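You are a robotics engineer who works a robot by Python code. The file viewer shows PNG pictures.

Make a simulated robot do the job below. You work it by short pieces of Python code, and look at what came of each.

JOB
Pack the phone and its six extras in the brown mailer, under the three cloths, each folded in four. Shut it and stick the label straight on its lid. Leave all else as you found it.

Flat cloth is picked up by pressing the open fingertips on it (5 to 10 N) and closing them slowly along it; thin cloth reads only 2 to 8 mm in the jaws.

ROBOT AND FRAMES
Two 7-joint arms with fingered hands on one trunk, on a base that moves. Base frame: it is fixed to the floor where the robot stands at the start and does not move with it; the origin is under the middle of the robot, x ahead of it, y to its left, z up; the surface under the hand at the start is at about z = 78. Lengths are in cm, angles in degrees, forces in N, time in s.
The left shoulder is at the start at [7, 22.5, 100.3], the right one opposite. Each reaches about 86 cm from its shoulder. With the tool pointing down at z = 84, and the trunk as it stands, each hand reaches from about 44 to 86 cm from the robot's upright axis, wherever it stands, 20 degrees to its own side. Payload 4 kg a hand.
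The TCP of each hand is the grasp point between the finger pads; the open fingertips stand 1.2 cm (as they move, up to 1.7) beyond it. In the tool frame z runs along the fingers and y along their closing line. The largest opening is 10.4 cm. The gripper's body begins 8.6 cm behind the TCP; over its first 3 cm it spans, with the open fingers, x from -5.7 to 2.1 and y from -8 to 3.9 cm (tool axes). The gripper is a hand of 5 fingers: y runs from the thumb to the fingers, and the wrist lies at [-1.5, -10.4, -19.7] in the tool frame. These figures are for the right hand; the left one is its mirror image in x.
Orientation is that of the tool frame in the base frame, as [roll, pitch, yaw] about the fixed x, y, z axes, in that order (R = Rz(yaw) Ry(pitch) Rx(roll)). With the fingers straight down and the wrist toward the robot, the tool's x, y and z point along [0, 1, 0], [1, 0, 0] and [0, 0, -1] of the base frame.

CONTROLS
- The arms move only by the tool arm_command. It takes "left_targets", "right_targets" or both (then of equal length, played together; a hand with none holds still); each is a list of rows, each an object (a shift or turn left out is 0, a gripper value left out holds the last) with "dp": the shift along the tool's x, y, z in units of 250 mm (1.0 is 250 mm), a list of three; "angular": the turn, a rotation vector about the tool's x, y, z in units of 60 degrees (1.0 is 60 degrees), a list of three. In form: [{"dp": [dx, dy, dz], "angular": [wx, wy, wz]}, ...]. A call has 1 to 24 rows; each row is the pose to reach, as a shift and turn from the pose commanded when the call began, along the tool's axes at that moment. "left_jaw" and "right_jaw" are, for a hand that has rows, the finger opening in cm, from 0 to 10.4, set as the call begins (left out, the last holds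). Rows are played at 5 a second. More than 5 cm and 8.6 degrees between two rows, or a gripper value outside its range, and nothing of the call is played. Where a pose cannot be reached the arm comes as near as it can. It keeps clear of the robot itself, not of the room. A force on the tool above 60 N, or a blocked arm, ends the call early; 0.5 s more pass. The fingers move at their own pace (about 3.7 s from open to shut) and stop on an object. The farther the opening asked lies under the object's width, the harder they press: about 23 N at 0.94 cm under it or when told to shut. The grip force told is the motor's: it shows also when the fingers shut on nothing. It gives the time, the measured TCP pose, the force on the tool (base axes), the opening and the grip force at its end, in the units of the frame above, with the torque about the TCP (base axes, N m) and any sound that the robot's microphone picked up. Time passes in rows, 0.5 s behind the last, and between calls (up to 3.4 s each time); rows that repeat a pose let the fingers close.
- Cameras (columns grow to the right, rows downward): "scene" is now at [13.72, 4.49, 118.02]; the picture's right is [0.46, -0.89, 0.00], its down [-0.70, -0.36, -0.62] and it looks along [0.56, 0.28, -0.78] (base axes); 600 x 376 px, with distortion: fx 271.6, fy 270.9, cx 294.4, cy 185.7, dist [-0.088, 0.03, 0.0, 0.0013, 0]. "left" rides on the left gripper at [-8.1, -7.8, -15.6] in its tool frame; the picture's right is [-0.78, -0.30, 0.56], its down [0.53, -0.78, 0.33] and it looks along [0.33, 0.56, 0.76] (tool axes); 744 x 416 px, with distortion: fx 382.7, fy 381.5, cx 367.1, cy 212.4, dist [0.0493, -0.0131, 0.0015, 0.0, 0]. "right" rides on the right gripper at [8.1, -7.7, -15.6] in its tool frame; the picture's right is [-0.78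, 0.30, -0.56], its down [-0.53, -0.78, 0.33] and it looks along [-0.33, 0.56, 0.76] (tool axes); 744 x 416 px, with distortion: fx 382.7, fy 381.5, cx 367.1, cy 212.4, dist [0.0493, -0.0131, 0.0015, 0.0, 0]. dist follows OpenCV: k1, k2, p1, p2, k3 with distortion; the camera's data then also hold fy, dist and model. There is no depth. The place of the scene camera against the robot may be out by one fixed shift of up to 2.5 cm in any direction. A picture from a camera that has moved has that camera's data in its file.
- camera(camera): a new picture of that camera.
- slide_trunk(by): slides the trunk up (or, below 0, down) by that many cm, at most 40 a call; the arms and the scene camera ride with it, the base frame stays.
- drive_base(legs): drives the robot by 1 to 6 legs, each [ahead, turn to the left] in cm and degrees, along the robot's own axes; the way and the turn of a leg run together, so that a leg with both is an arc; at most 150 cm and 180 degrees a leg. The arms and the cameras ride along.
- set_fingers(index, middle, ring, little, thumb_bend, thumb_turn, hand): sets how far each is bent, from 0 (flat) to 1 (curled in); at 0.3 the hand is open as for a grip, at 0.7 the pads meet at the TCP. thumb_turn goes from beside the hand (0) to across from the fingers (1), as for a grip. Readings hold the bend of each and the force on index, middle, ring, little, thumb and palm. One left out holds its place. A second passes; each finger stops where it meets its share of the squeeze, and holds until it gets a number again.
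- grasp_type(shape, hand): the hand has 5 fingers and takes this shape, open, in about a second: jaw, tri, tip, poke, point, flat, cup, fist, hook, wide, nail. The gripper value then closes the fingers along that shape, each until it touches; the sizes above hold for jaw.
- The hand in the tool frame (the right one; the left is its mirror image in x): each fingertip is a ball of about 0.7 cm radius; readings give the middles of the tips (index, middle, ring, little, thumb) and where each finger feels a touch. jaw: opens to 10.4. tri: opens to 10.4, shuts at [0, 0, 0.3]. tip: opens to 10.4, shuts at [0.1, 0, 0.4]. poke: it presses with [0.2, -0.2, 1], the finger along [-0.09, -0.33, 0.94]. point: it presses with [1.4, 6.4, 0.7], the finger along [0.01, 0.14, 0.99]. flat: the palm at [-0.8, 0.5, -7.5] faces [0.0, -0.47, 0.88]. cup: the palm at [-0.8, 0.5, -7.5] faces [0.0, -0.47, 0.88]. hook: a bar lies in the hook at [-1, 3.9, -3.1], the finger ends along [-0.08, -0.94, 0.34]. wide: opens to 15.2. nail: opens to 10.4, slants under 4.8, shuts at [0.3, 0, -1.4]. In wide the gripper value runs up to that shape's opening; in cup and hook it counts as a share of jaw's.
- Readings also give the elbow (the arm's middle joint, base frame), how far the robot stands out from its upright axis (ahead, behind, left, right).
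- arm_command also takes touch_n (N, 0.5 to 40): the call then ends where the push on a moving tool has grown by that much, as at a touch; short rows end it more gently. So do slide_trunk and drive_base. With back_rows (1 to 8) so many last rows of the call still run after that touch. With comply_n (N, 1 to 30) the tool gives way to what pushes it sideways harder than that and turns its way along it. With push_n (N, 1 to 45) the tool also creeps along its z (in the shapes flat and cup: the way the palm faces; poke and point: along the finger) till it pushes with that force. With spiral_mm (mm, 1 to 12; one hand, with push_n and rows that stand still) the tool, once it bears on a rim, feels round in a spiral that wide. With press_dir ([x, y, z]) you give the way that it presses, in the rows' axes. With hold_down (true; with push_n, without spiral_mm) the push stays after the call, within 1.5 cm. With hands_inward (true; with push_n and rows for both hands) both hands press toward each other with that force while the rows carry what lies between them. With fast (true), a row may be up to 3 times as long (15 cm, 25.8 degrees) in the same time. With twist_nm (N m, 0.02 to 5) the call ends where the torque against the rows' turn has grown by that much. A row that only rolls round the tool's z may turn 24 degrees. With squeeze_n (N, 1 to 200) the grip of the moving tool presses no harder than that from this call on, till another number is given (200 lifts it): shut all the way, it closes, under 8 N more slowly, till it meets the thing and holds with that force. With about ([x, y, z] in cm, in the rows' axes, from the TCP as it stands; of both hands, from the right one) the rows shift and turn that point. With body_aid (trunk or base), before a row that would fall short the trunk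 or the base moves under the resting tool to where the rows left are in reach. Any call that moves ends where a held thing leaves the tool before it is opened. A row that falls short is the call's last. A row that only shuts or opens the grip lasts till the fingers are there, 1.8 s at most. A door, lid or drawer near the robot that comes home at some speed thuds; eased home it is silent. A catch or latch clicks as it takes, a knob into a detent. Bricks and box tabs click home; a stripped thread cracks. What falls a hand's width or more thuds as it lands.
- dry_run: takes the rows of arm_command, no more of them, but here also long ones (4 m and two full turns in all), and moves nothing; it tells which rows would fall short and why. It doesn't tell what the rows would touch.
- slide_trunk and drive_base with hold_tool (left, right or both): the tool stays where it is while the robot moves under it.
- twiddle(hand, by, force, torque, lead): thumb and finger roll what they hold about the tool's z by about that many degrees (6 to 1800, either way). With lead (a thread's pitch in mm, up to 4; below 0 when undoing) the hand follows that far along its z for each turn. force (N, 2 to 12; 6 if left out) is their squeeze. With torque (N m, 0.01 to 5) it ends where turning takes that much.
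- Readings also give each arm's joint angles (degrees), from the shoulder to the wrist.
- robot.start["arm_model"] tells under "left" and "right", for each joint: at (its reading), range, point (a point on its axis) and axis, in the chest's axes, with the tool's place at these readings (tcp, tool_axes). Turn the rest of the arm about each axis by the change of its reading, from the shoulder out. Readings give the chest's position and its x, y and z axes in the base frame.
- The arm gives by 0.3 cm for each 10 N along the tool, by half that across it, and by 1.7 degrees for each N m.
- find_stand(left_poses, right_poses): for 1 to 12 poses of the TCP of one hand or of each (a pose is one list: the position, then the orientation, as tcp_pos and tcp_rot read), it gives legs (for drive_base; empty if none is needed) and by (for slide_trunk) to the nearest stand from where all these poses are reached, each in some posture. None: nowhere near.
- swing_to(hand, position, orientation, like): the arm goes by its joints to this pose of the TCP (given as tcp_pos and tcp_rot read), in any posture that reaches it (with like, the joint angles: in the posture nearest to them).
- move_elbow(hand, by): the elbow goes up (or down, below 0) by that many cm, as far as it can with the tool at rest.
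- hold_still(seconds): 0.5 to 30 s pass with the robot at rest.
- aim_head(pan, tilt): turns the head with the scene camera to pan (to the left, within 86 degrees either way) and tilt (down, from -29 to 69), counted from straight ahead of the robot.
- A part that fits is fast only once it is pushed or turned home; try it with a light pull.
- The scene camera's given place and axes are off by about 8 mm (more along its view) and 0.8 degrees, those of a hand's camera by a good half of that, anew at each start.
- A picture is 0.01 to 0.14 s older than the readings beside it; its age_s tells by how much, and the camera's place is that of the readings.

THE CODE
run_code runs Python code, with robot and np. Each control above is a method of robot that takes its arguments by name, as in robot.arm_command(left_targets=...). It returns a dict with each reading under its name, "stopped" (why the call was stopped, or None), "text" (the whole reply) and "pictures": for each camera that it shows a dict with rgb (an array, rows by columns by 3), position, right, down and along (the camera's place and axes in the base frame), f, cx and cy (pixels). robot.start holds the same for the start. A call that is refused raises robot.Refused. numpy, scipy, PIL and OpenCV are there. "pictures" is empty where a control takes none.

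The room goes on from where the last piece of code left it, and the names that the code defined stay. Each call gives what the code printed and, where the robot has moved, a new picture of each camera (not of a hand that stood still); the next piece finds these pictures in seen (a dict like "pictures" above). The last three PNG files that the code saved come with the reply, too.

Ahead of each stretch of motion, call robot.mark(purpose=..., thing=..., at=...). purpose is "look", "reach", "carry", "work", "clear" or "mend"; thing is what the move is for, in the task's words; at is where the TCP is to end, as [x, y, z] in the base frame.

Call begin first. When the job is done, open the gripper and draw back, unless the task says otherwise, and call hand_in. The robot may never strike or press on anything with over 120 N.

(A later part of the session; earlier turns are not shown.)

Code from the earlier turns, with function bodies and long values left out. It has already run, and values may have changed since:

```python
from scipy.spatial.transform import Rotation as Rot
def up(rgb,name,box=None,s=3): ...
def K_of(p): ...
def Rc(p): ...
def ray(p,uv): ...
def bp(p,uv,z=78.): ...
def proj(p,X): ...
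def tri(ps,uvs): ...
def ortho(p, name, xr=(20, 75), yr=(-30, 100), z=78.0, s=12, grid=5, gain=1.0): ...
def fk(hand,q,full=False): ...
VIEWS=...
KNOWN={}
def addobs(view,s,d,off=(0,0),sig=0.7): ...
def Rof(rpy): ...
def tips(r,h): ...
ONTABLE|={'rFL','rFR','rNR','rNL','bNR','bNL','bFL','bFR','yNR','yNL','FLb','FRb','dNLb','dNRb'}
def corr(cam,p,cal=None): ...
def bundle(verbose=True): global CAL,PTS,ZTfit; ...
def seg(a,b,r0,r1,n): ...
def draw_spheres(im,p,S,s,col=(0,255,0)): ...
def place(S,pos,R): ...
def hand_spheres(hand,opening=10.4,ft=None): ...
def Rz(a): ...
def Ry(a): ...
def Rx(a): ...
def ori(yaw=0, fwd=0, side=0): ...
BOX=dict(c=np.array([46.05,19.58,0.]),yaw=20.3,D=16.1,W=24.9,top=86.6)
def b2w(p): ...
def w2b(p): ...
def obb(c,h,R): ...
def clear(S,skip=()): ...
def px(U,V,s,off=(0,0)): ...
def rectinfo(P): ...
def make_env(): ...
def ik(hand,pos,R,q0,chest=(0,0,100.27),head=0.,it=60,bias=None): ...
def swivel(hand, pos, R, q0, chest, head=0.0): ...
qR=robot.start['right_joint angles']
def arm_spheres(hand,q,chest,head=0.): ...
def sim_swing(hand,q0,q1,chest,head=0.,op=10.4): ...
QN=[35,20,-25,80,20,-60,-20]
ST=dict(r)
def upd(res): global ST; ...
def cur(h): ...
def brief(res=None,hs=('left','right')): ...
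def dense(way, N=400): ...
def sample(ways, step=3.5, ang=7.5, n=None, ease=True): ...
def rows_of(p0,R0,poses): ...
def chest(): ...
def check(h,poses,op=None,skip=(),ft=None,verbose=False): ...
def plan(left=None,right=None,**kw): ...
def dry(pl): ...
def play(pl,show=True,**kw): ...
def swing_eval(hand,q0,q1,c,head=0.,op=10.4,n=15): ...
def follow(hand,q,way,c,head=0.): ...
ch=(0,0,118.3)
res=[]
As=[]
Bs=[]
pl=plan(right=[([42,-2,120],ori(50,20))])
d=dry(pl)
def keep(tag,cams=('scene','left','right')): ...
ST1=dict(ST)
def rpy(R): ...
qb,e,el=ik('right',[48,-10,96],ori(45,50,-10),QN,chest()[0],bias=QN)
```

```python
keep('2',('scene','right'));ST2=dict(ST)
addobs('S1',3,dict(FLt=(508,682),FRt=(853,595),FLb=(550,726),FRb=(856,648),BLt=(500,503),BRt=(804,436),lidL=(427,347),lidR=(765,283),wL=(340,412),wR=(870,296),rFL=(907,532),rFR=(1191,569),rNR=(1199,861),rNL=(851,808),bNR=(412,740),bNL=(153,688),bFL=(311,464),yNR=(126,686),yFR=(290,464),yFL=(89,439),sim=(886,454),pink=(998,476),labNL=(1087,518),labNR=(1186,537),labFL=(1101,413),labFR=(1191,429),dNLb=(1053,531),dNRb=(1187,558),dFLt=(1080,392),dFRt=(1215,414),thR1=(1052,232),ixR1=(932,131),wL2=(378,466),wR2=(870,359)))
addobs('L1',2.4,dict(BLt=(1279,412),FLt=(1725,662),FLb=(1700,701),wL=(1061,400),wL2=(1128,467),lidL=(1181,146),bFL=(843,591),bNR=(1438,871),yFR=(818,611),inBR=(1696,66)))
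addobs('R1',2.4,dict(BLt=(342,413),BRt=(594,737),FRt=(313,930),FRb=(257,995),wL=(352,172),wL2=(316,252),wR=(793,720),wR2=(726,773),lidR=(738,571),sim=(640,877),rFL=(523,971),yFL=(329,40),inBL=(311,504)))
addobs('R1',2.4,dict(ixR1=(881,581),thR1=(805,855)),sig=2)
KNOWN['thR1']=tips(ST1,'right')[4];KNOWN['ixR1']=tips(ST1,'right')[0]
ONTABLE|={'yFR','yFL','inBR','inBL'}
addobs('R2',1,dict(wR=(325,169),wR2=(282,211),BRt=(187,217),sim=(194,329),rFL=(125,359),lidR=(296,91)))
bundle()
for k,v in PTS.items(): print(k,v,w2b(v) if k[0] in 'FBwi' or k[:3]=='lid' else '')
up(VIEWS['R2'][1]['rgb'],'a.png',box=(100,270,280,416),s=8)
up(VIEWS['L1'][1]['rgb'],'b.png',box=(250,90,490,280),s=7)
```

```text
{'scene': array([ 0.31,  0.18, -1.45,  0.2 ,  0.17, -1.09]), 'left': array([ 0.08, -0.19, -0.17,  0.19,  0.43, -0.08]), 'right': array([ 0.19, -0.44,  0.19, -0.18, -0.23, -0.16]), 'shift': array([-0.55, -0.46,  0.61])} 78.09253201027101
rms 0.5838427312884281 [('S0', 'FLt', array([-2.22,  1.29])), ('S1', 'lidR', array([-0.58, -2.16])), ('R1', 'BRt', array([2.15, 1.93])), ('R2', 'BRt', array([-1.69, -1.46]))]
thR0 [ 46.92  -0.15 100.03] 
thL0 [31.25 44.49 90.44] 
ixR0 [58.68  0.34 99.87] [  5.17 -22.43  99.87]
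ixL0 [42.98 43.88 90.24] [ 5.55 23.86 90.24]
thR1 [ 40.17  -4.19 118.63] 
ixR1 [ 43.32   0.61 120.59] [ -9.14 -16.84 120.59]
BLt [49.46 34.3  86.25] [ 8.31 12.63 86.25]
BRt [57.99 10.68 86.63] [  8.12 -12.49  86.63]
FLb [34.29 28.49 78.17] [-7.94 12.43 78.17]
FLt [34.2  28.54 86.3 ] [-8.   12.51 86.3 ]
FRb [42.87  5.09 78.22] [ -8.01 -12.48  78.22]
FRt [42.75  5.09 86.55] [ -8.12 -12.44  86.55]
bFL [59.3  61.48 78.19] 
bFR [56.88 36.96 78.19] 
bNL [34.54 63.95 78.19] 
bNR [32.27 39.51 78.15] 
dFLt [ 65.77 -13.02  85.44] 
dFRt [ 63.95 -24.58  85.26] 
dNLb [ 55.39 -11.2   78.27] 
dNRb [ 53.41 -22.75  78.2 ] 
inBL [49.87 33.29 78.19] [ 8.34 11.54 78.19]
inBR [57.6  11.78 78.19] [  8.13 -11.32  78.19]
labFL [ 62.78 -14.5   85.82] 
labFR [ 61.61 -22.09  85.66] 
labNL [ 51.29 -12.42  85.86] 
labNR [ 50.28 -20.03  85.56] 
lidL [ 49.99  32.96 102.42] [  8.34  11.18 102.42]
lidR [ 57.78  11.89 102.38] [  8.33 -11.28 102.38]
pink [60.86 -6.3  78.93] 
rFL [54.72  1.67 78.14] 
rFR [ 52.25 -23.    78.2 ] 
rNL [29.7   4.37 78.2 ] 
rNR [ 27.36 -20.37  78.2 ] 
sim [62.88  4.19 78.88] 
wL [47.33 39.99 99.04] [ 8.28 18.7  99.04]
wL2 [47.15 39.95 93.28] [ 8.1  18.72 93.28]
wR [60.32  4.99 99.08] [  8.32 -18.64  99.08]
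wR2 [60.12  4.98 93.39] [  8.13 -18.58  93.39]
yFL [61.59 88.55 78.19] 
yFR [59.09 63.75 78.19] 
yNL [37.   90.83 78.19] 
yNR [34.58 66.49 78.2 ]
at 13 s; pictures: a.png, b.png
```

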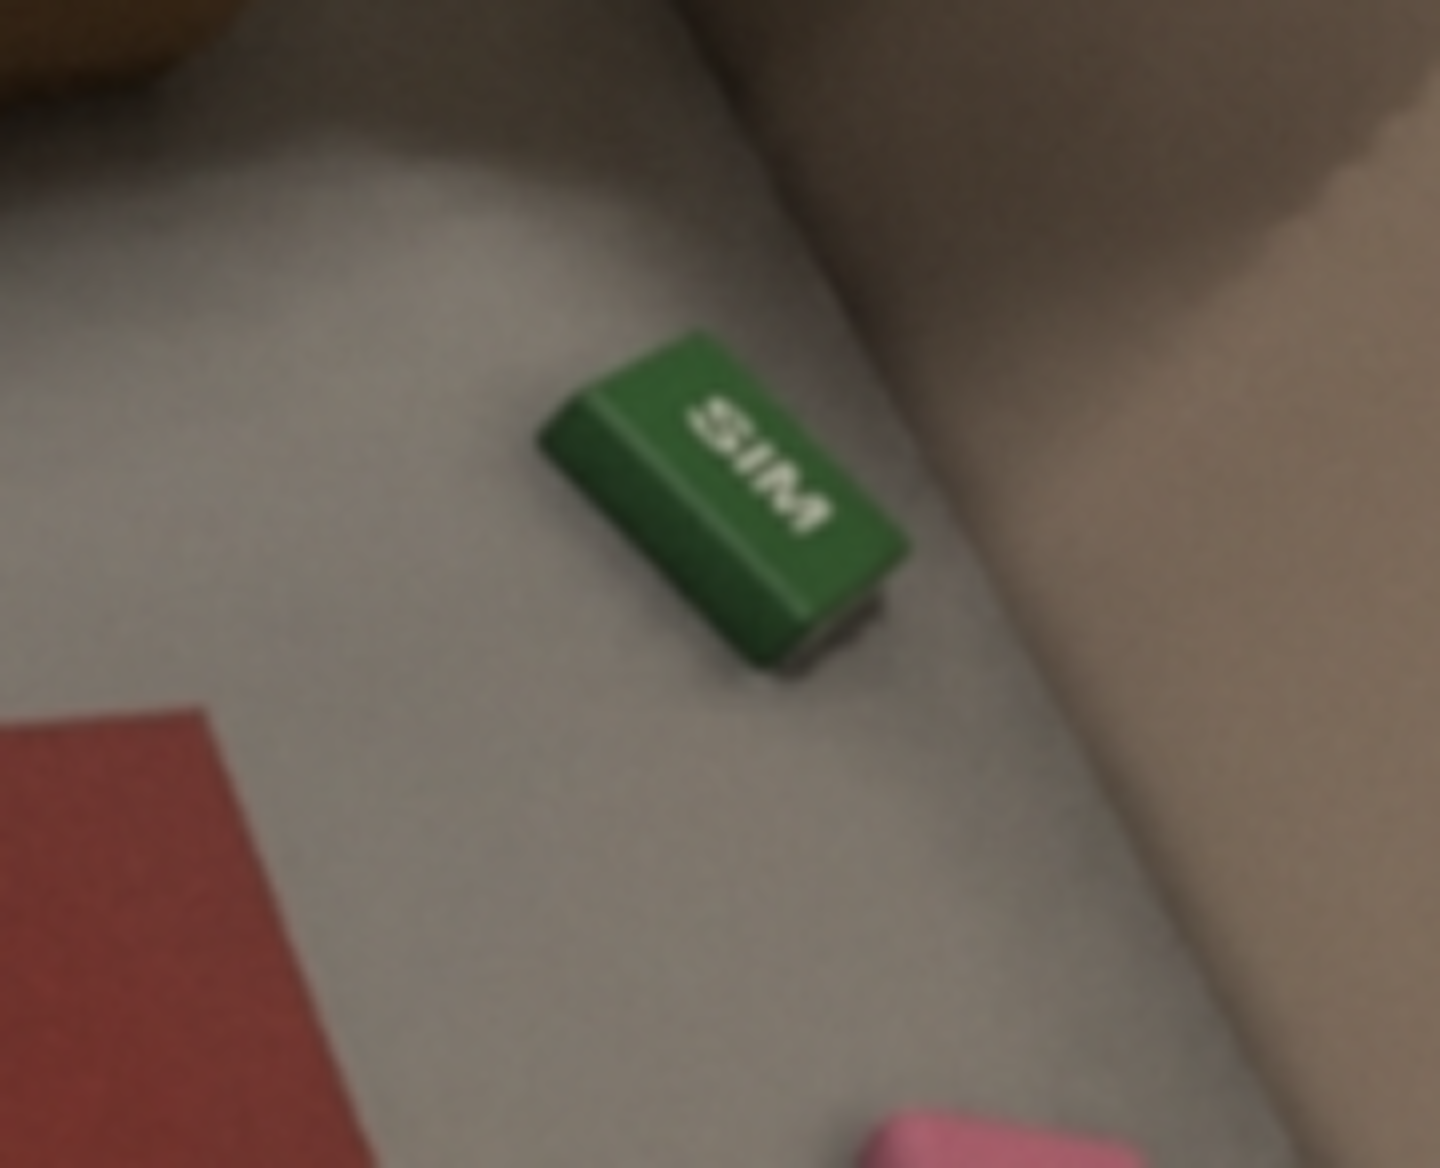

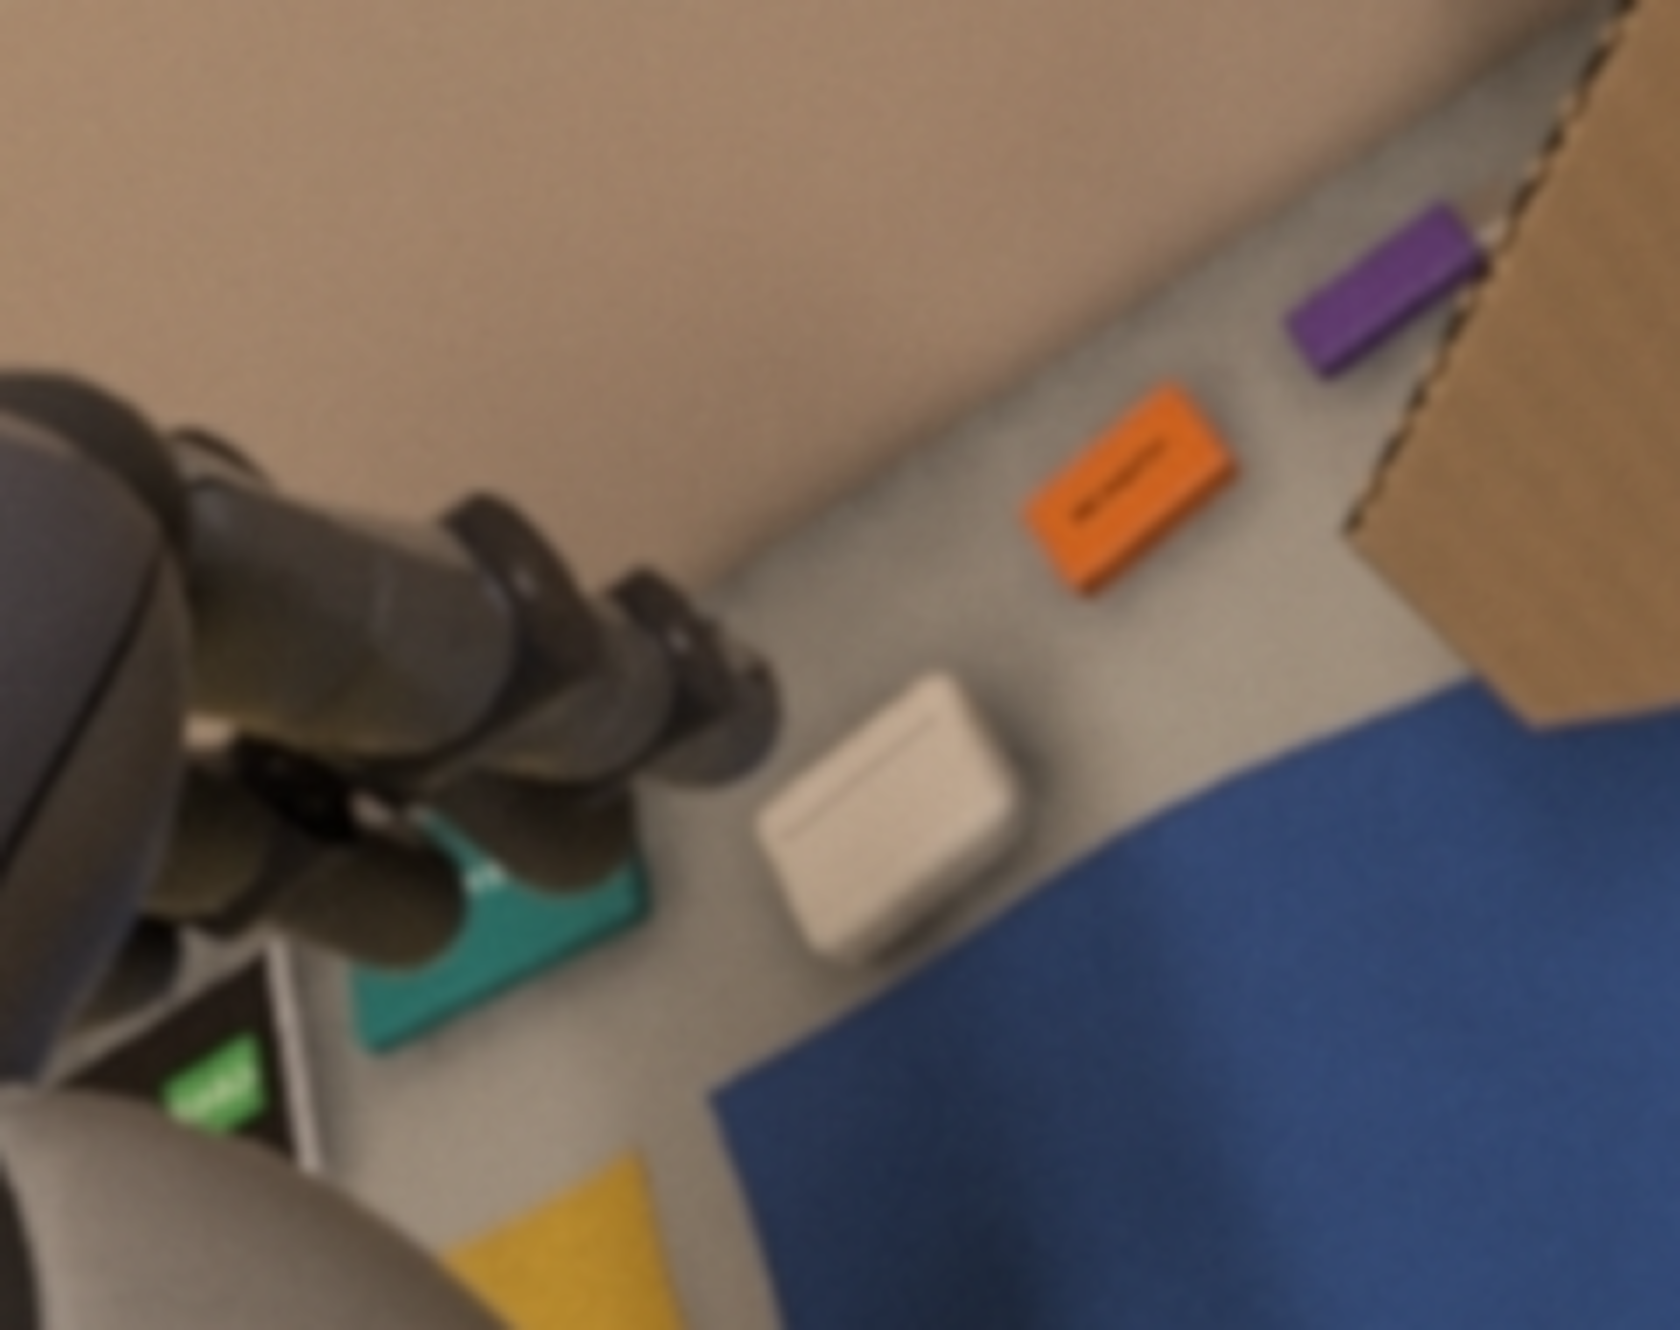

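```python
ZT=78.07
BOX.update(c=np.array([46.1,19.62,0.]),yaw=20.15,D=16.2,W=25.0,top=86.4)
ENV=make_env()
p=corr(*VIEWS['R0'])
print(rectinfo(bp(p,[px(*a,8,(200,190)) for a in [(188,128),(503,182),(490,392),(168,343)]],78.87)))
print(rectinfo(bp(p,[px(*a,8,(200,190)) for a in [(952,612),(1114,798),(965,972),(803,785)]],78.87)))
print(bp(p,[px(*a,2.4) for a in [(625,454),(905,660)]],ZT),bp(corr(*VIEWS['R2']),[px(*a,8,(100,270)) for a in [(680,10),(1290,1160)]],ZT), bp(corr(*VIEWS['L1']),[px(*a,7,(250,90)) for a in [(1590,15),(720,570)]],ZT))
upd(robot.grasp_type(shape='tip',hand='right'));print(ST['right_fingertips'],ST['right_bend'])
Rg=ori(69.5,0,-18)
pl=plan(right=[([56.5,-6,89],ori(62,15,-18)),([60.0,-6.0,83.5],Rg)]);check('right',pl['right'],op=5.5);d=dry(pl)
```

```text
{'c': array([62.91,  4.19, 78.87]), 'la': np.float64(3.99), 'ya': np.float64(-66.4), 'lb': np.float64(2.88), 'yb': np.float64(24.2)}
{'c': array([60.84, -6.31, 78.87]), 'la': np.float64(3.39), 'ya': np.float64(-109.9), 'lb': np.float64(3.33), 'yb': np.float64(-18.1)}
[[ 67.77   4.32  78.07]
 [ 66.37 -12.92  78.07]] [[68.44 14.38 78.07]
 [66.53 -5.61 78.07]] [[69.73 33.47 78.07]
 [71.99 56.67 78.07]]
[[0.07, 5.82, 0.22], [-0.97, -0.35, -4.55], [-2.41, -0.72, -5.06], [-3.65, -0.84, -5.66], [0.05, -5.84, 0.17]] [0.31, 0.92, 0.92, 0.93, 0.35, 0.98]
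right 8 rows; hand (1.22, 'disp', 55, 5) arm (10.12, 'wall', 12, 7) ikerr 0 q [ 46.  25. -53.  89.  51. -60. -29.] elbow [ 30. -35.  98.]
dry: every row is in reach
right fingertips at the last pose, as now bent (base frame): [[62.0, -0.5, 83.2], [59.3, -6.2, 88.1], [60.4, -7.0, 89.0], [61.2, -7.4, 90.0], [57.9, -11.5, 83.3]]
at 14 s; pictures: scene, right
```

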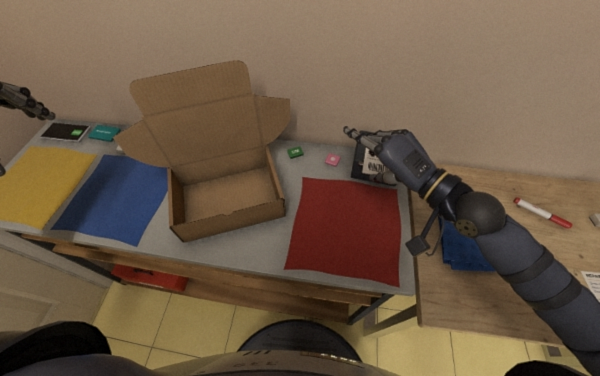

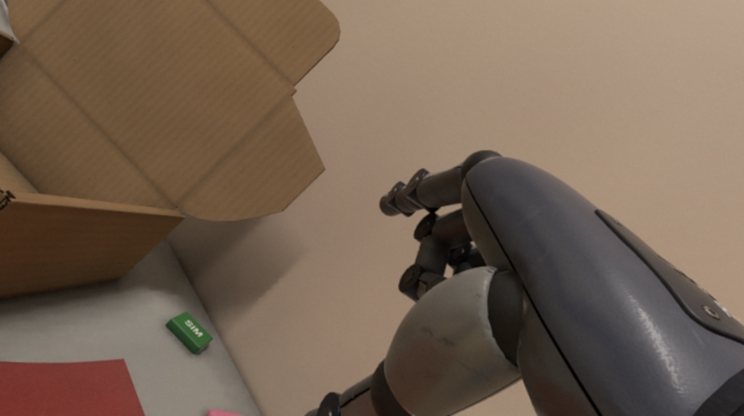

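```python
def ft_tip(h,op):
    f=op/10.4;z=0.4+(0.2-0.4)*f+0.45*4*f*(1-f)
    a=np.array([[0.07,0.7+5.1*f,z],[-0.97,-0.35,-4.55],[-2.41,-0.72,-5.06],[-3.65,-0.84,-5.66],[0.05,-0.7-5.1*f,z]])
    return a*[-1,1,1] if h=='left' else a
_make_env1=make_env
def make_env():
    E=_make_env1();Rt=Rz(-4.9)
    E['wall']=obb(np.array([67.1,0,100])+Rt@[10,0,0],[10,300,100],Rt)
    E['label']=obb([53,-16.6,85.8],[2.4,4,.3],Rz(-9))
    return E
ENV=make_env()
for c,yaw,op in (([60.85,-6.3,79.5],71,4.8),([62.9,4.2,79.5],114,5.4),([62.9,4.2,79.5],24,4.2)):
    print([(s,)+clear(place(hand_spheres('right',ft=ft_tip('right',op)),c,ori(yaw,0,s))) for s in (-40,-35,-30,-25,-20,-10,0)])
Rg=ori(71,0,-15)
pl=plan(right=[([56.5,-6,90],ori(63,15,-15)),([60.0,-6.0,84],Rg)],n=12);check('right',pl['right'],ft=ft_tip('right',6))
play(pl,right_jaw=4.8);print(ST['right_fingertips'])
```

```text
[(-40, 1.5, 'disp', 51), (-35, 1.46, 'disp', 51), (-30, 1.42, 'disp', 51), (-25, 1.37, 'disp', 51), (-20, 1.32, 'disp', 51), (-10, 0.76, 'wall', 40), (0, -0.63, 'wall', 40)]
[(-40, 0.15, 'label', 56), (-35, 0.47, 'wingR', 14), (-30, 0.33, 'wingR', 14), (-25, 0.51, 'wingR', 14), (-20, 0.27, 'wall', 0), (-10, -2.7, 'wall', 0), (0, -5.72, 'wall', 0)]
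[(-40, -1.86, 'wingR2', 9), (-35, -1.56, 'wingR2', 9), (-30, -1.87, 'wingR2', 5), (-25, -1.69, 'wingR2', 5), (-20, -0.91, 'wingR', 8), (-10, -0.88, 'wingR', 4), (0, -1.02, 'wall', 40)]
right 12 rows; hand (1.21, 'disp', 55, 9) arm (8.76, 'wall', 12, 11) ikerr 0.02 q [ 48.  26. -53.  87.  57. -61. -32.] elbow [ 30. -35.  99.]
t 19.0 stopped: None | base [-0.03, -0.03, -0.2] chest [0.03, 0.03, 118.32]
  right [59.88, -5.96, 83.87] [-179.8, 14.6, 160.9] F [2.6, 0.7, 0.6] open 4.82 grip 0.0 tip ff [0.0, 0.0, 0.1, 0.1, 0.0, 0.0] q [47.9, 25.6, -52.9, 87.2, 56.3, -61.9, -31.3] el [30.4, -35.3, 98.8]
  >> ["right joints allow a turn about the tool's z of: [130.0, -140.0]"]
[[-0.03, 3.1, 0.38], [-0.89, -0.4, -4.75], [-2.45, -0.68, -5.51], [-3.61, -0.76, -6.12], [0.06, -3.19, 0.32]]
at 19 s; pictures: scene, right
```

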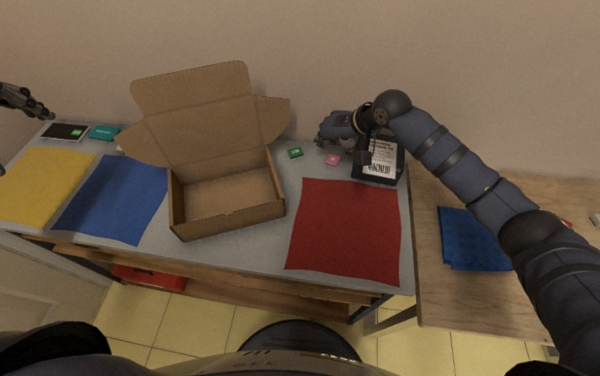

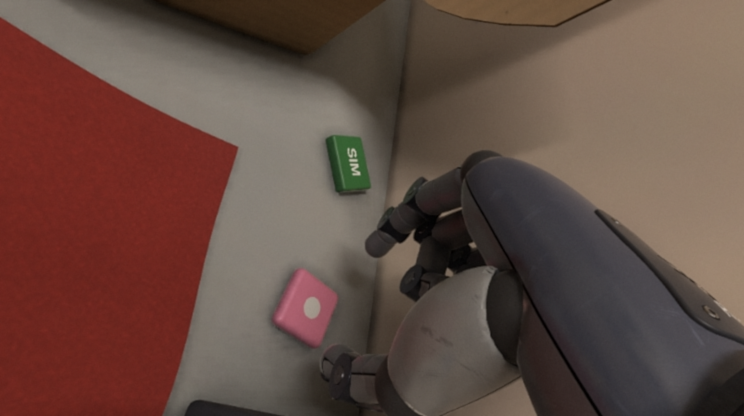

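```python
keep('3',('right',));ST3=dict(ST)
addobs('R3',1,dict(pink=(312,308),sim=(353,162),rFL=(238,147),wR2=(554,26),BRb=(307,56)))
addobs('R2',1,dict(BRb=(123,277)));ONTABLE.add('BRb')
addobs('R3',1,dict(ixR3=(378,244),thR3=(335,361)),sig=1.5);KNOWN['ixR3']=tips(ST,'right')[0];KNOWN['thR3']=tips(ST,'right')[4]
bundle();print(PTS['pink'],PTS['sim'],PTS['wR2'],PTS['BRb'])
p=corr(*VIEWS['R3'])
ortho(p,'a.png',xr=(52,72),yr=(-13,12),z=78.9,s=40,grid=1,gain=1.4)
print(bp(p,[(412,5),(370,330)],ZT))
```

```text
{'scene': array([ 0.33,  0.21, -1.44,  0.18,  0.2 , -1.08]), 'left': array([ 0.09, -0.2 , -0.18,  0.21,  0.44, -0.05]), 'right': array([ 0.11, -0.43,  0.24, -0.24, -0.27, -0.11]), 'shift': array([-0.5 , -0.45,  0.6 ])} 78.15513667995528
rms 0.6182074044347647 [('S0', 'FLt', array([-2.27,  1.22])), ('R1', 'BRt', array([2.01, 2.19])), ('R1', 'thR1', array([1.9 , 1.77])), ('R2', 'BRt', array([-1.59, -1.6 ])), ('R2', 'BRb', array([-0.79,  2.37]))]
[60.89 -6.27 78.92] [62.86  4.23 78.94] [60.15  5.01 93.44] [58.12 10.73 78.34]
[[69.71 26.22 78.07]
 [66.93 -6.87 78.07]]
at 19 s; pictures: a.png
```

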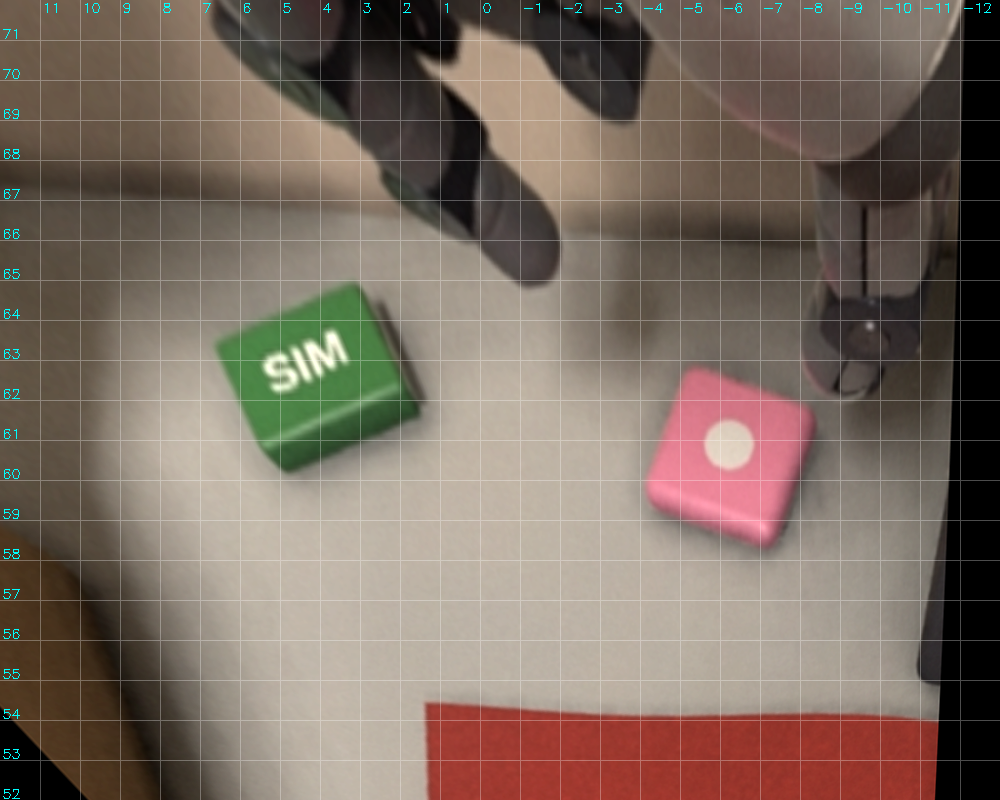

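```python
def descend(h,target,R,slow=0.7,over=0.5,touch=5,via=None,step=0.12,fast=1.2,**kw):
    # go to target, the last `slow` cm and `over` cm beyond in short rows, straight down
    target=np.array(target,float)
    way=(via or [])+[(target+[0,0,slow],R)]
    ps=sample({h:[cur(h)]+way},step=fast,ang=5,ease=False)[h]
    k=int(np.ceil((slow+over)/step))
    ps+=[(target+[0,0,slow-(slow+over)*(i+1)/k],R) for i in range(k)]
    assert len(ps)<=24,len(ps)
    return play({h:ps},touch_n=touch,**kw)
def still(n=1): return [dict(dp=[0,0,0],angular=[0,0,0]) for i in range(n)]
def grip(h,op,n=6,**kw):
    res=upd(robot.arm_command(**{h+'_targets':still(n),h+'_jaw':op},**kw));brief(res,(h,));return res
Rg=ori(72,0,-15)
tgt=np.array([60.9,-6.22,78.8])-Rg@[0,-0.04,0.35]
descend('right',tgt,Rg,via=[(tgt+[0,0,2.2],Rg)])
print(tips(ST,'right'))
```

```text
t 23.4 stopped: stopped in row 14 (right hand): the force on the tool changed by as much as was asked; the commanded pose now lies on the row's line, as far along as the tool got | base [-0.03, -0.03, -0.2] chest [-0.04, 0.02, 118.31]
  right [60.9, -6.13, 79.29] [179.9, 15.1, 162.1] F [0.7, 0.8, 1.6] open 4.63 grip 0.1 tip ff [1.3, 0.0, 0.0, 0.1, 0.9, 0.0] q [45.6, 23.7, -53.8, 79.8, 57.3, -55.9, -38.5] el [29.9, -34.3, 97.6]
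  >> ['right_touch: [[0.24, 3.39, 1.35], -, -, -, [0.44, -3.58, 1.23]]', "right joints allow a turn about the tool's z of: [110.0, -90.0]", "stopped in row 14 (right hand): the force on the tool changed by as much as was asked; the commanded pose now lies on the row's line, as far along as the tool got"]
[[61.86 -3.22 78.83]
 [60.41 -6.4  84.11]
 [61.57 -7.07 85.25]
 [62.46 -7.44 86.14]
 [60.03 -9.15 78.87]]
at 23 s; pictures: scene, right
```

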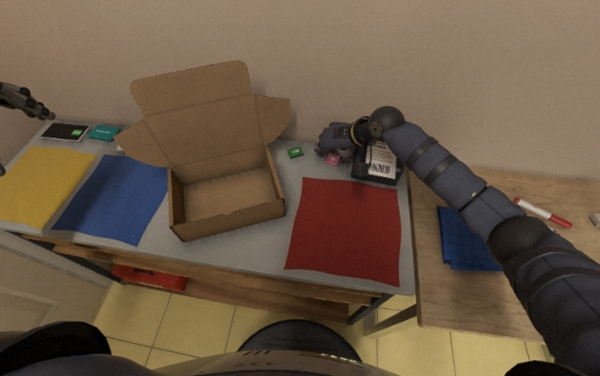

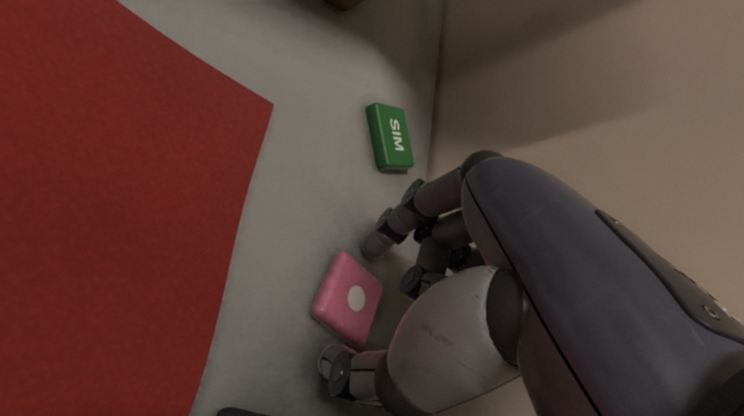

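```python
grip('right',0,n=6,squeeze_n=8)
print(ST['right_fingertips'])
ZT=78.1;ZF=78.4
for yawb in (90,70,50,0):
    print(yawb,[((u,v),clear(place(hand_spheres('right',ft=ft_tip('right',4.4)),b2w([u,v,79.6]),ori(20+yawb,0,-15)))[:2]) for u,v in ((3,-7),(3,-8),(2,-7),(2,-8),(0,-8))])
for yawb in (90,70,50,0):
    print(yawb,[((u,v),clear(place(hand_spheres('right',ft=ft_tip('right',5)),b2w([u,v,79.6]),ori(20+yawb,0,-27)))[:2]) for u,v in ((-2,-7),(-1,-7),(0,-7),(3,-7),(3.5,-7))])
```

```text
t 26.1 stopped: None | base [-0.03, -0.03, -0.2] chest [-0.01, 0.01, 118.32]
  right [60.94, -6.19, 79.25] [180.0, 15.1, 162.1] F [1.1, 0.4, 1.3] open 3.22 grip 4.1 tip ff [7.3, 0.0, 0.1, 0.1, 5.5, 0.1] q [45.6, 23.7, -53.8, 79.8, 57.3, -55.9, -38.5] el [29.9, -34.3, 97.6]
  >> ['left_mean force: [-0.93, -1.1, -0.32]', 'right_mean force: [1.06, 1.16, 1.43]', 'right_touch: [[0.06, 1.9, 0.6], -, -, -, [0.08, -1.73, 0.4]]', "right joints allow a turn about the tool's z of: [110.0, -90.0]"]
[[-0.06, 2.31, 0.41], [-0.91, -0.31, -5.9], [-2.51, -0.52, -6.45], [-3.71, -0.42, -6.98], [0.07, -2.36, 0.28]]
90 [((3, -7), (0.04, 'sideR')), ((3, -8), (-0.96, 'sideR')), ((2, -7), (0.04, 'sideR')), ((2, -8), (-0.96, 'sideR')), ((0, -8), (-0.96, 'sideR'))]
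70 [((3, -7), (0.45, 'back')), ((3, -8), (-0.24, 'sideR')), ((2, -7), (0.76, 'sideR')), ((2, -8), (-0.24, 'sideR')), ((0, -8), (-0.24, 'sideR'))]
50 [((3, -7), (0.26, 'back')), ((3, -8), (0.26, 'back')), ((2, -7), (1.26, 'back')), ((2, -8), (0.52, 'sideR')), ((0, -8), (0.52, 'sideR'))]
0 [((3, -7), (-0.25, 'back')), ((3, -8), (-0.28, 'sideR')), ((2, -7), (0.72, 'sideR')), ((2, -8), (-0.28, 'sideR')), ((0, -8), (-0.28, 'sideR'))]
90 [((-2, -7), (-0.29, 'front')), ((-1, -7), (-0.06, 'sideR')), ((0, -7), (-0.06, 'sideR')), ((3, -7), (-0.06, 'sideR')), ((3.5, -7), (-0.06, 'sideR'))]
70 [((-2, -7), (-0.48, 'front')), ((-1, -7), (0.16, 'front')), ((0, -7), (0.74, 'sideR')), ((3, -7), (0.74, 'sideR')), ((3.5, -7), (0.74, 'sideR'))]
50 [((-2, -7), (-0.43, 'front')), ((-1, -7), (0.37, 'front')), ((0, -7), (1.2, 'sideR')), ((3, -7), (1.2, 'sideR')), ((3.5, -7), (0.75, 'back'))]
0 [((-2, -7), (1.24, 'front')), ((-1, -7), (1.95, 'sideR')), ((0, -7), (1.95, 'sideR')), ((3, -7), (-0.38, 'back')), ((3.5, -7), (-0.88, 'back'))]
at 26 s; pictures: scene, right
```

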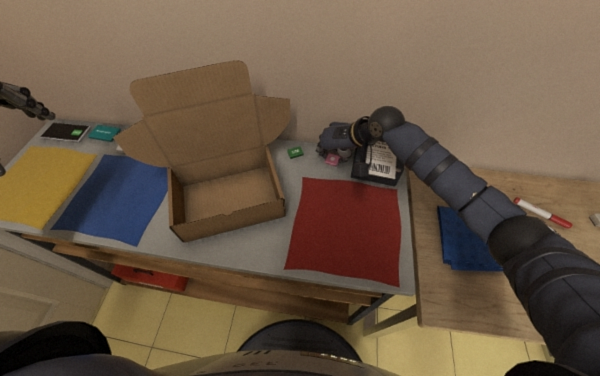

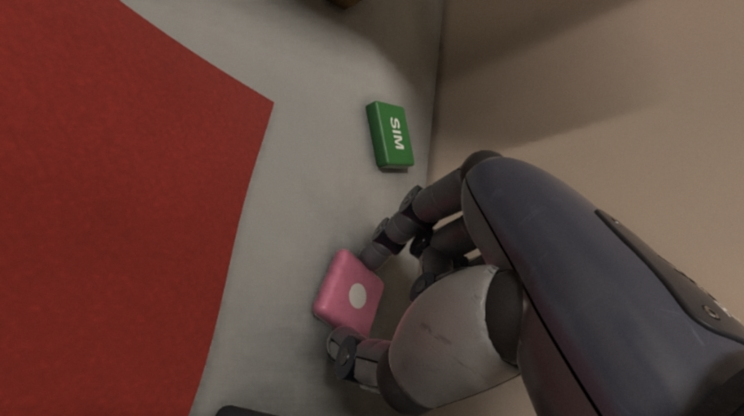

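```python
def safe(h,ps,lim=0.3,**kw):
    a,b,e=check(h,ps,**kw); assert a>lim and b>lim and e<0.3,'unsafe'
Rp=ori(80,0,-15);T=b2w([2.1,-7.1,79.6])
robot.mark(purpose="carry",thing="pink extra",at=T.tolist())
p0,R0=cur('right')
pl=plan(right=[(p0+[-.3,0,2.5],R0),([55.5,-3,89],ori(74,0,-15)),(b2w([0.8,-12,91]),Rp),(b2w([1.8,-7,88]),Rp),(T+[0,0,1.0],Rp)],step=3)
safe('right',pl['right'],ft=ft_tip('right',3.3));dry(pl);play(pl)
```

```text
right 15 rows; hand (1.23, 'back', 43, 14) arm (7.77, 'wall', 12, 0) ikerr 0.01 q [ 46.   5. -66.  85.  40. -61. -18.] elbow [ 31. -24.  96.]
dry: every row is in reach
right fingertips at the last pose, as now bent (base frame): [[51.0, 15.9, 80.1], [49.8, 13.5, 86.5], [51.1, 13.1, 87.5], [52.1, 12.9, 88.2], [50.2, 11.3, 80.2]]
t 29.5 stopped: None | base [-0.03, -0.03, -0.2] chest [0.01, 0.03, 118.32]
  right [50.49, 13.75, 80.53] [179.8, 15.1, 170.0] F [0.4, 1.4, -0.9] open 3.31 grip 3.3 tip ff [3.6, 0.0, 0.0, 0.0, 3.5, 0.0] q [45.7, 4.9, -65.9, 85.1, 39.9, -60.7, -18.6] el [31.2, -23.5, 95.8]
  >> ['right_touch: [[0.03, 1.81, 0.38], -, -, -, [-0.01, -1.8, 0.41]]', "right joints allow a turn about the tool's z of: [60.0, -80.0]"]
at 30 s; pictures: scene, right
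```

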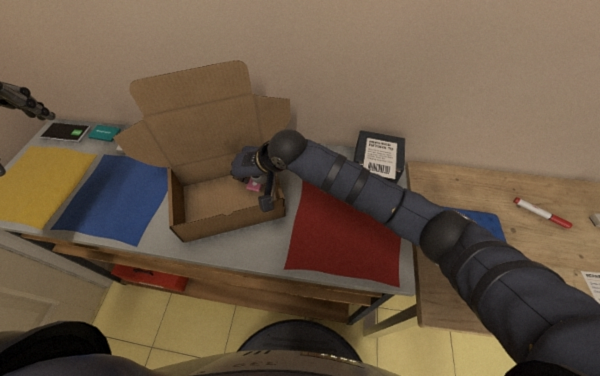

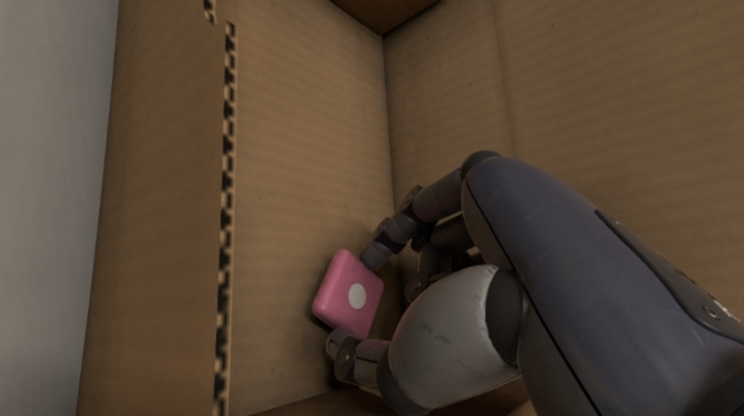

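```python
p0,R0=cur('right')
play({'right':[(T+[0,0,z],Rp) for z in (.5,.2,.05)]},show=False)
robot.mark(purpose="clear",thing="pink extra",at=(T+[0,0,11]).tolist())
grip('right',4.8,n=2)
Rs=ori(114,0,-26);Ts=np.array([62.85,4.1,78.8])-Rs@[0,-0.04,0.35]
robot.mark(purpose="reach",thing="SIM extra",at=Ts.tolist())
pl=plan(right=[(T+[-.1,0,3],Rp),(b2w([1.5,-7.5,89]),Rp),([51.5,3,91],ori(92,0,-19)),([57,-1,86],ori(107,0,-25)),(Ts+[-1.5,-1.5,2.6],Rs)],step=3)
safe('right',pl['right'],ft=ft_tip('right',5.2),lim=0.2);dry(pl)
for dz in (0,.7,1.2): print(clear(place(hand_spheres('right',ft=ft_tip('right',5.6)),Ts+[0,0,dz],Rs)))
play(pl,right_jaw=5.6)
```

```text
t 32.1 stopped: None | base [-0.03, -0.03, -0.2] chest [0.01, 0.03, 118.32]
  right [50.54, 13.67, 79.67] [179.8, 15.1, 169.9] F [1.3, 0.3, -0.6] open 4.75 grip 0.1 tip ff [0.0, 0.0, 0.1, 0.0, 0.0, 0.0] q [45.1, 5.0, -66.1, 84.2, 39.7, -59.5, -19.1] el [31.0, -23.5, 95.6]
  >> ['left_mean force: [-1.33, -0.64, -0.27]', 'right_mean force: [1.35, 0.31, -0.58]', "right joints allow a turn about the tool's z of: [60.0, -80.0]"]
right 14 rows; hand (-1.34, 'wingR', 15, 13) arm (3.54, 'wall', 12, 13) ikerr 0 q [ 54.  13. -57.  64.  82. -62. -91.] elbow [ 34. -28. 100.]
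Traceback (most recent call last):
  File "code21", line 9, in <module>
    safe('right',pl['right'],ft=ft_tip('right',5.2),lim=0.2);dry(pl)
    ~~~~^^^^^^^^^^^^^^^^^^^^^^^^^^^^^^^^^^^^^^^^^^^^^^^^^^^^
  File "code20", line 3, in safe
    a,b,e=check(h,ps,**kw); assert a>lim and b>lim and e<0.3,'unsafe'
                                   ^^^^^^^^^^^^^^^^^^^^^^^^^
AssertionError: unsafe
at 32 s; pictures: scene, right
```

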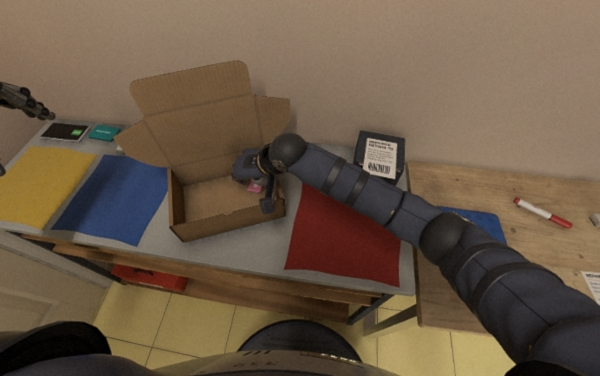

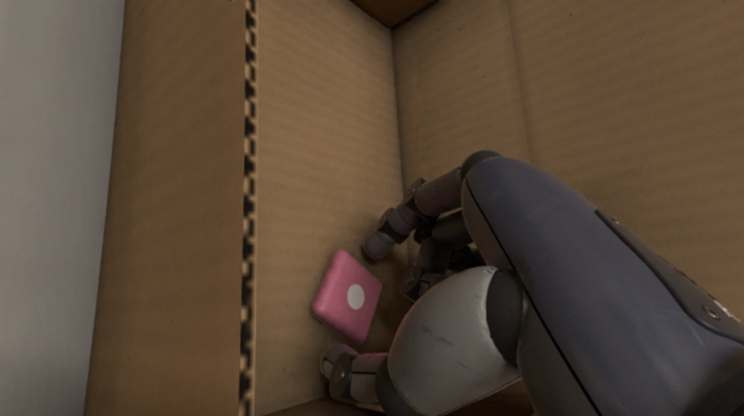

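```python
def bplane(p,uv,n,x0):
    d=ray(p,uv);o=np.array(p['position'],float);t=((np.array(x0)-o)@n)/(d@n);return o+d*t[:,None]
nU=Rz(BOX['yaw'])@[1,0,0]
print(w2b(bplane(corr(*VIEWS['R2']),[(187,217),(200,219),(215,220.5),(230,220.5),(245,219),(263,216),(282,211),(325,169),(293,97),(296,91),(293,84),(337,42),(340,25),(333,10)],nU,b2w([8.15,0,0]))))
print(w2b(bplane(corr(*VIEWS['S1']),[px(*a,3) for a in [(400,240),(388,262),(712,181),(740,198),(755,283),(434,343)]],nU,b2w([8.15,0,0]))))
_make_env2=make_env
def make_env():
    E=_make_env2();R=Rz(BOX['yaw'])
    E['lid']=obb(b2w([8.3,0,98.2]),[.3,11.4,12],R)
    for nm,sg in (('wingL',1),('wingR',-1)):
        E.pop(nm);E.pop(nm+'2')
        for i,(v0,v1,z0,z1) in enumerate(((11.3,12.6,86.7,101.8),(12.6,13.8,87.4,101.3),(13.8,15,88.3,100.8),(15,16.2,89.4,100.4),(16.2,17.4,90.8,100),(17.4,18.65,92.4,99.5))):
            E[nm+str(i)]=obb(b2w([8.3,sg*(v0+v1)/2,(z0+z1)/2]),[.25,(v1-v0)/2,(z1-z0)/2],R)
    return E
ENV=make_env()
for s in (-22,-26,-30,-34):
    Rs=ori(114,0,s);Ts=np.array([62.85,4.1,78.8])-Rs@[0,-0.04,0.35]
    print(s,[clear(place(hand_spheres('right',ft=ft_tip('right',5.6)),Ts+d,Rs)) for d in ([0,0,0],[0,0,1],[-1.5,-1.5,1.3],[-3,-2,1.3])])
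```

```text
[[  8.15 -12.58  86.61]
 [  8.15 -13.6   87.36]
 [  8.15 -14.72  88.27]
 [  8.15 -15.73  89.28]
 [  8.15 -16.63  90.39]
 [  8.15 -17.64  91.79]
 [  8.15 -18.57  93.39]
 [  8.15 -18.61  99.03]
 [  8.15 -11.49 101.73]
 [  8.15 -11.28 102.34]
 [  8.15 -10.59 102.61]
 [  8.15 -10.73 108.39]
 [  8.15  -9.76 109.75]
 [  8.15  -8.24 110.32]]
[[  8.15   9.17 110.17]
 [  8.15  10.44 108.98]
 [  8.15  -9.08 110.08]
 [  8.15 -10.56 108.65]
 [  8.15 -10.61 102.28]
 [  8.15  10.52 102.78]]
-22 [(1.02, 'wall', 0), (0.67, 'wingR3', 11), (0.43, 'wingR4', 15), (0.54, 'wingR4', 15)]
-26 [(1.11, 'wingR3', 15), (0.7, 'wingR4', 15), (0.44, 'wingR4', 15), (0.8, 'wingR4', 40)]
-30 [(0.85, 'wingR3', 15), (0.37, 'wingR4', 15), (0.57, 'wingR4', 15), (1.12, 'wingR4', 40)]
-34 [(0.78, 'wingR3', 15), (0.27, 'wingR4', 15), (0.82, 'wingR4', 40), (1.59, 'wingR4', 40)]
at 32 s; pictures: none, as the robot has not moved
```

```python
Rs=ori(114,0,-27);Ts=np.array([62.85,4.1,78.8])-Rs@[0,-0.04,0.35]
pl=plan(right=[(T+[-.1,0,3],Rp),(b2w([1.5,-7.5,89]),Rp),([51.5,2.5,90.5],ori(92,0,-19)),([56.5,-2,85],ori(107,0,-25)),(Ts+[-3,-2,1.8],Rs),(Ts+[-.5,-.4,1.25],Rs)],step=3)
safe('right',pl['right'],ft=ft_tip('right',5.4),lim=0.2);dry(pl)
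play(pl,right_jaw=5.6)
```

```text
right 15 rows; hand (0.03, 'wingR4', 15, 13) arm (2.93, 'wall', 12, 14) ikerr 0 q [ 54.  10. -57.  59.  82. -60. -95.] elbow [ 34. -27. 100.]
Traceback (most recent call last):
  File "code23", line 4, in <module>
    safe('right',pl['right'],ft=ft_tip('right',5.4),lim=0.2);dry(pl)
    ~~~~^^^^^^^^^^^^^^^^^^^^^^^^^^^^^^^^^^^^^^^^^^^^^^^^^^^^
  File "code20", line 3, in safe
    a,b,e=check(h,ps,**kw); assert a>lim and b>lim and e<0.3,'unsafe'
                                   ^^^^^^^^^^^^^^^^^^^^^^^^^
AssertionError: unsafe
at 32 s; pictures: none, as the robot has not moved
```

```python
pl=plan(right=[(T+[-.1,0,3],Rp),(b2w([1.5,-7.5,89]),Rp),([51.5,2.5,90.5],ori(92,0,-19)),([56.5,-2.3,85],ori(107,0,-25)),(Ts+[-2.3,-3,1.6],Rs),(Ts+[-.3,-.5,1.2],Rs)],step=3)
safe('right',pl['right'],ft=ft_tip('right',5.4),lim=0.2);dry(pl)
play(pl,right_jaw=5.6)
```

```text
right 15 rows; hand (0.37, 'wingR4', 15, 14) arm (2.72, 'wall', 12, 14) ikerr 0 q [ 54.  10. -57.  58.  83. -60. -96.] elbow [ 34. -27. 100.]
dry: every row is in reach
right fingertips at the last pose, as now bent (base frame): [[61.3, 6.4, 79.9], [61.3, 2.6, 84.9], [62.4, 2.8, 86.4], [63.0, 2.9, 87.5], [63.8, 0.6, 80.0]]
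t 35.6 stopped: None | base [-0.03, -0.03, -0.2] chest [0.0, 0.0, 118.32]
  right [62.37, 3.49, 80.28] [-179.9, 26.6, -155.9] F [0.9, 1.0, -1.6] open 5.42 grip 0.1 tip ff [0.0, 0.1, 0.0, 0.1, 0.1, 0.0] q [53.7, 9.9, -55.7, 58.1, 81.4, -61.4, -95.3] el [34.1, -26.5, 99.8]
  >> ["right joints allow a turn about the tool's z of: [90.0, -100.0]"]
at 36 s; pictures: scene, right
```

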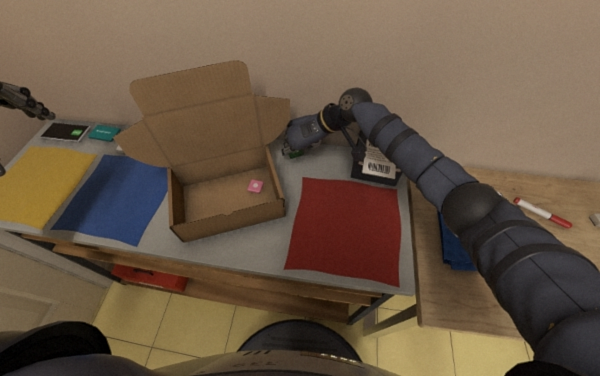

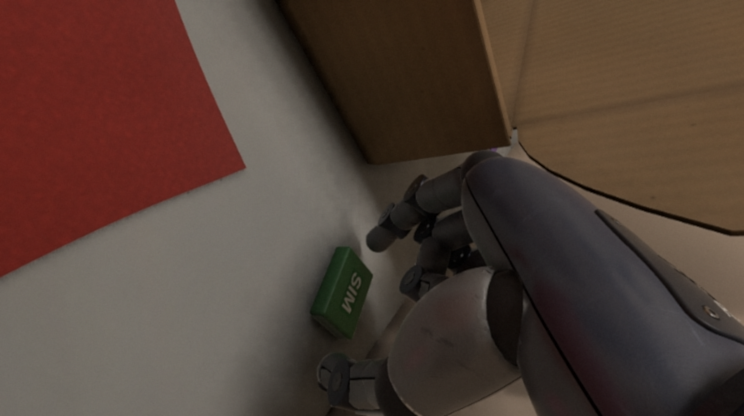

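```python
print(bp(corr('right',seen['right']),(351,294),78.9))
descend('right',Ts+[0,0,.05],Rs,slow=0.5,over=0.15,step=.15,fast=.6)
print(tips(ST,'right')[[0,4]])
grip('right',0,n=5,squeeze_n=8)
```

```text
[63.02  4.33 78.9 ]
t 37.5 stopped: None | base [-0.03, -0.03, -0.2] chest [-0.04, -0.0, 118.32]
  right [62.7, 4.14, 79.17] [-179.8, 27.3, -155.8] F [0.0, 0.5, 3.1] open 5.47 grip 0.1 tip ff [3.1, 0.0, 0.0, 0.0, 0.3, 0.0] q [53.3, 8.1, -55.6, 55.0, 81.4, -60.0, -97.8] el [34.1, -25.5, 99.6]
  >> ['right_touch: [[0.33, 3.71, 1.16], -, -, -, [0.3, -3.99, 1.15]]', "right joints allow a turn about the tool's z of: [90.0, -70.0]"]
[[61.49  7.36 78.73]
 [64.28  0.91 78.95]]
t 40.1 stopped: None | base [-0.03, -0.03, -0.2] chest [-0.02, 0.03, 118.32]
  right [62.69, 4.12, 79.21] [-179.8, 27.3, -155.9] F [0.7, 2.0, 2.3] open 3.6 grip 8.2 tip ff [9.6, 0.0, 0.0, 0.0, 6.8, 0.0] q [53.3, 8.3, -55.6, 55.3, 81.3, -60.0, -97.6] el [34.01, -25.6, 99.6]
  >> ['left_mean force: [0.75, -0.08, -1.28]', 'right_mean force: [0.42, 1.83, 2.11]', 'right_touch: [[0.15, 2.26, 0.68], -, -, -, [0.01, -2.03, 0.31]]', "right joints allow a turn about the tool's z of: [90.0, -70.0]"]
at 40 s; pictures: scene, right
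```

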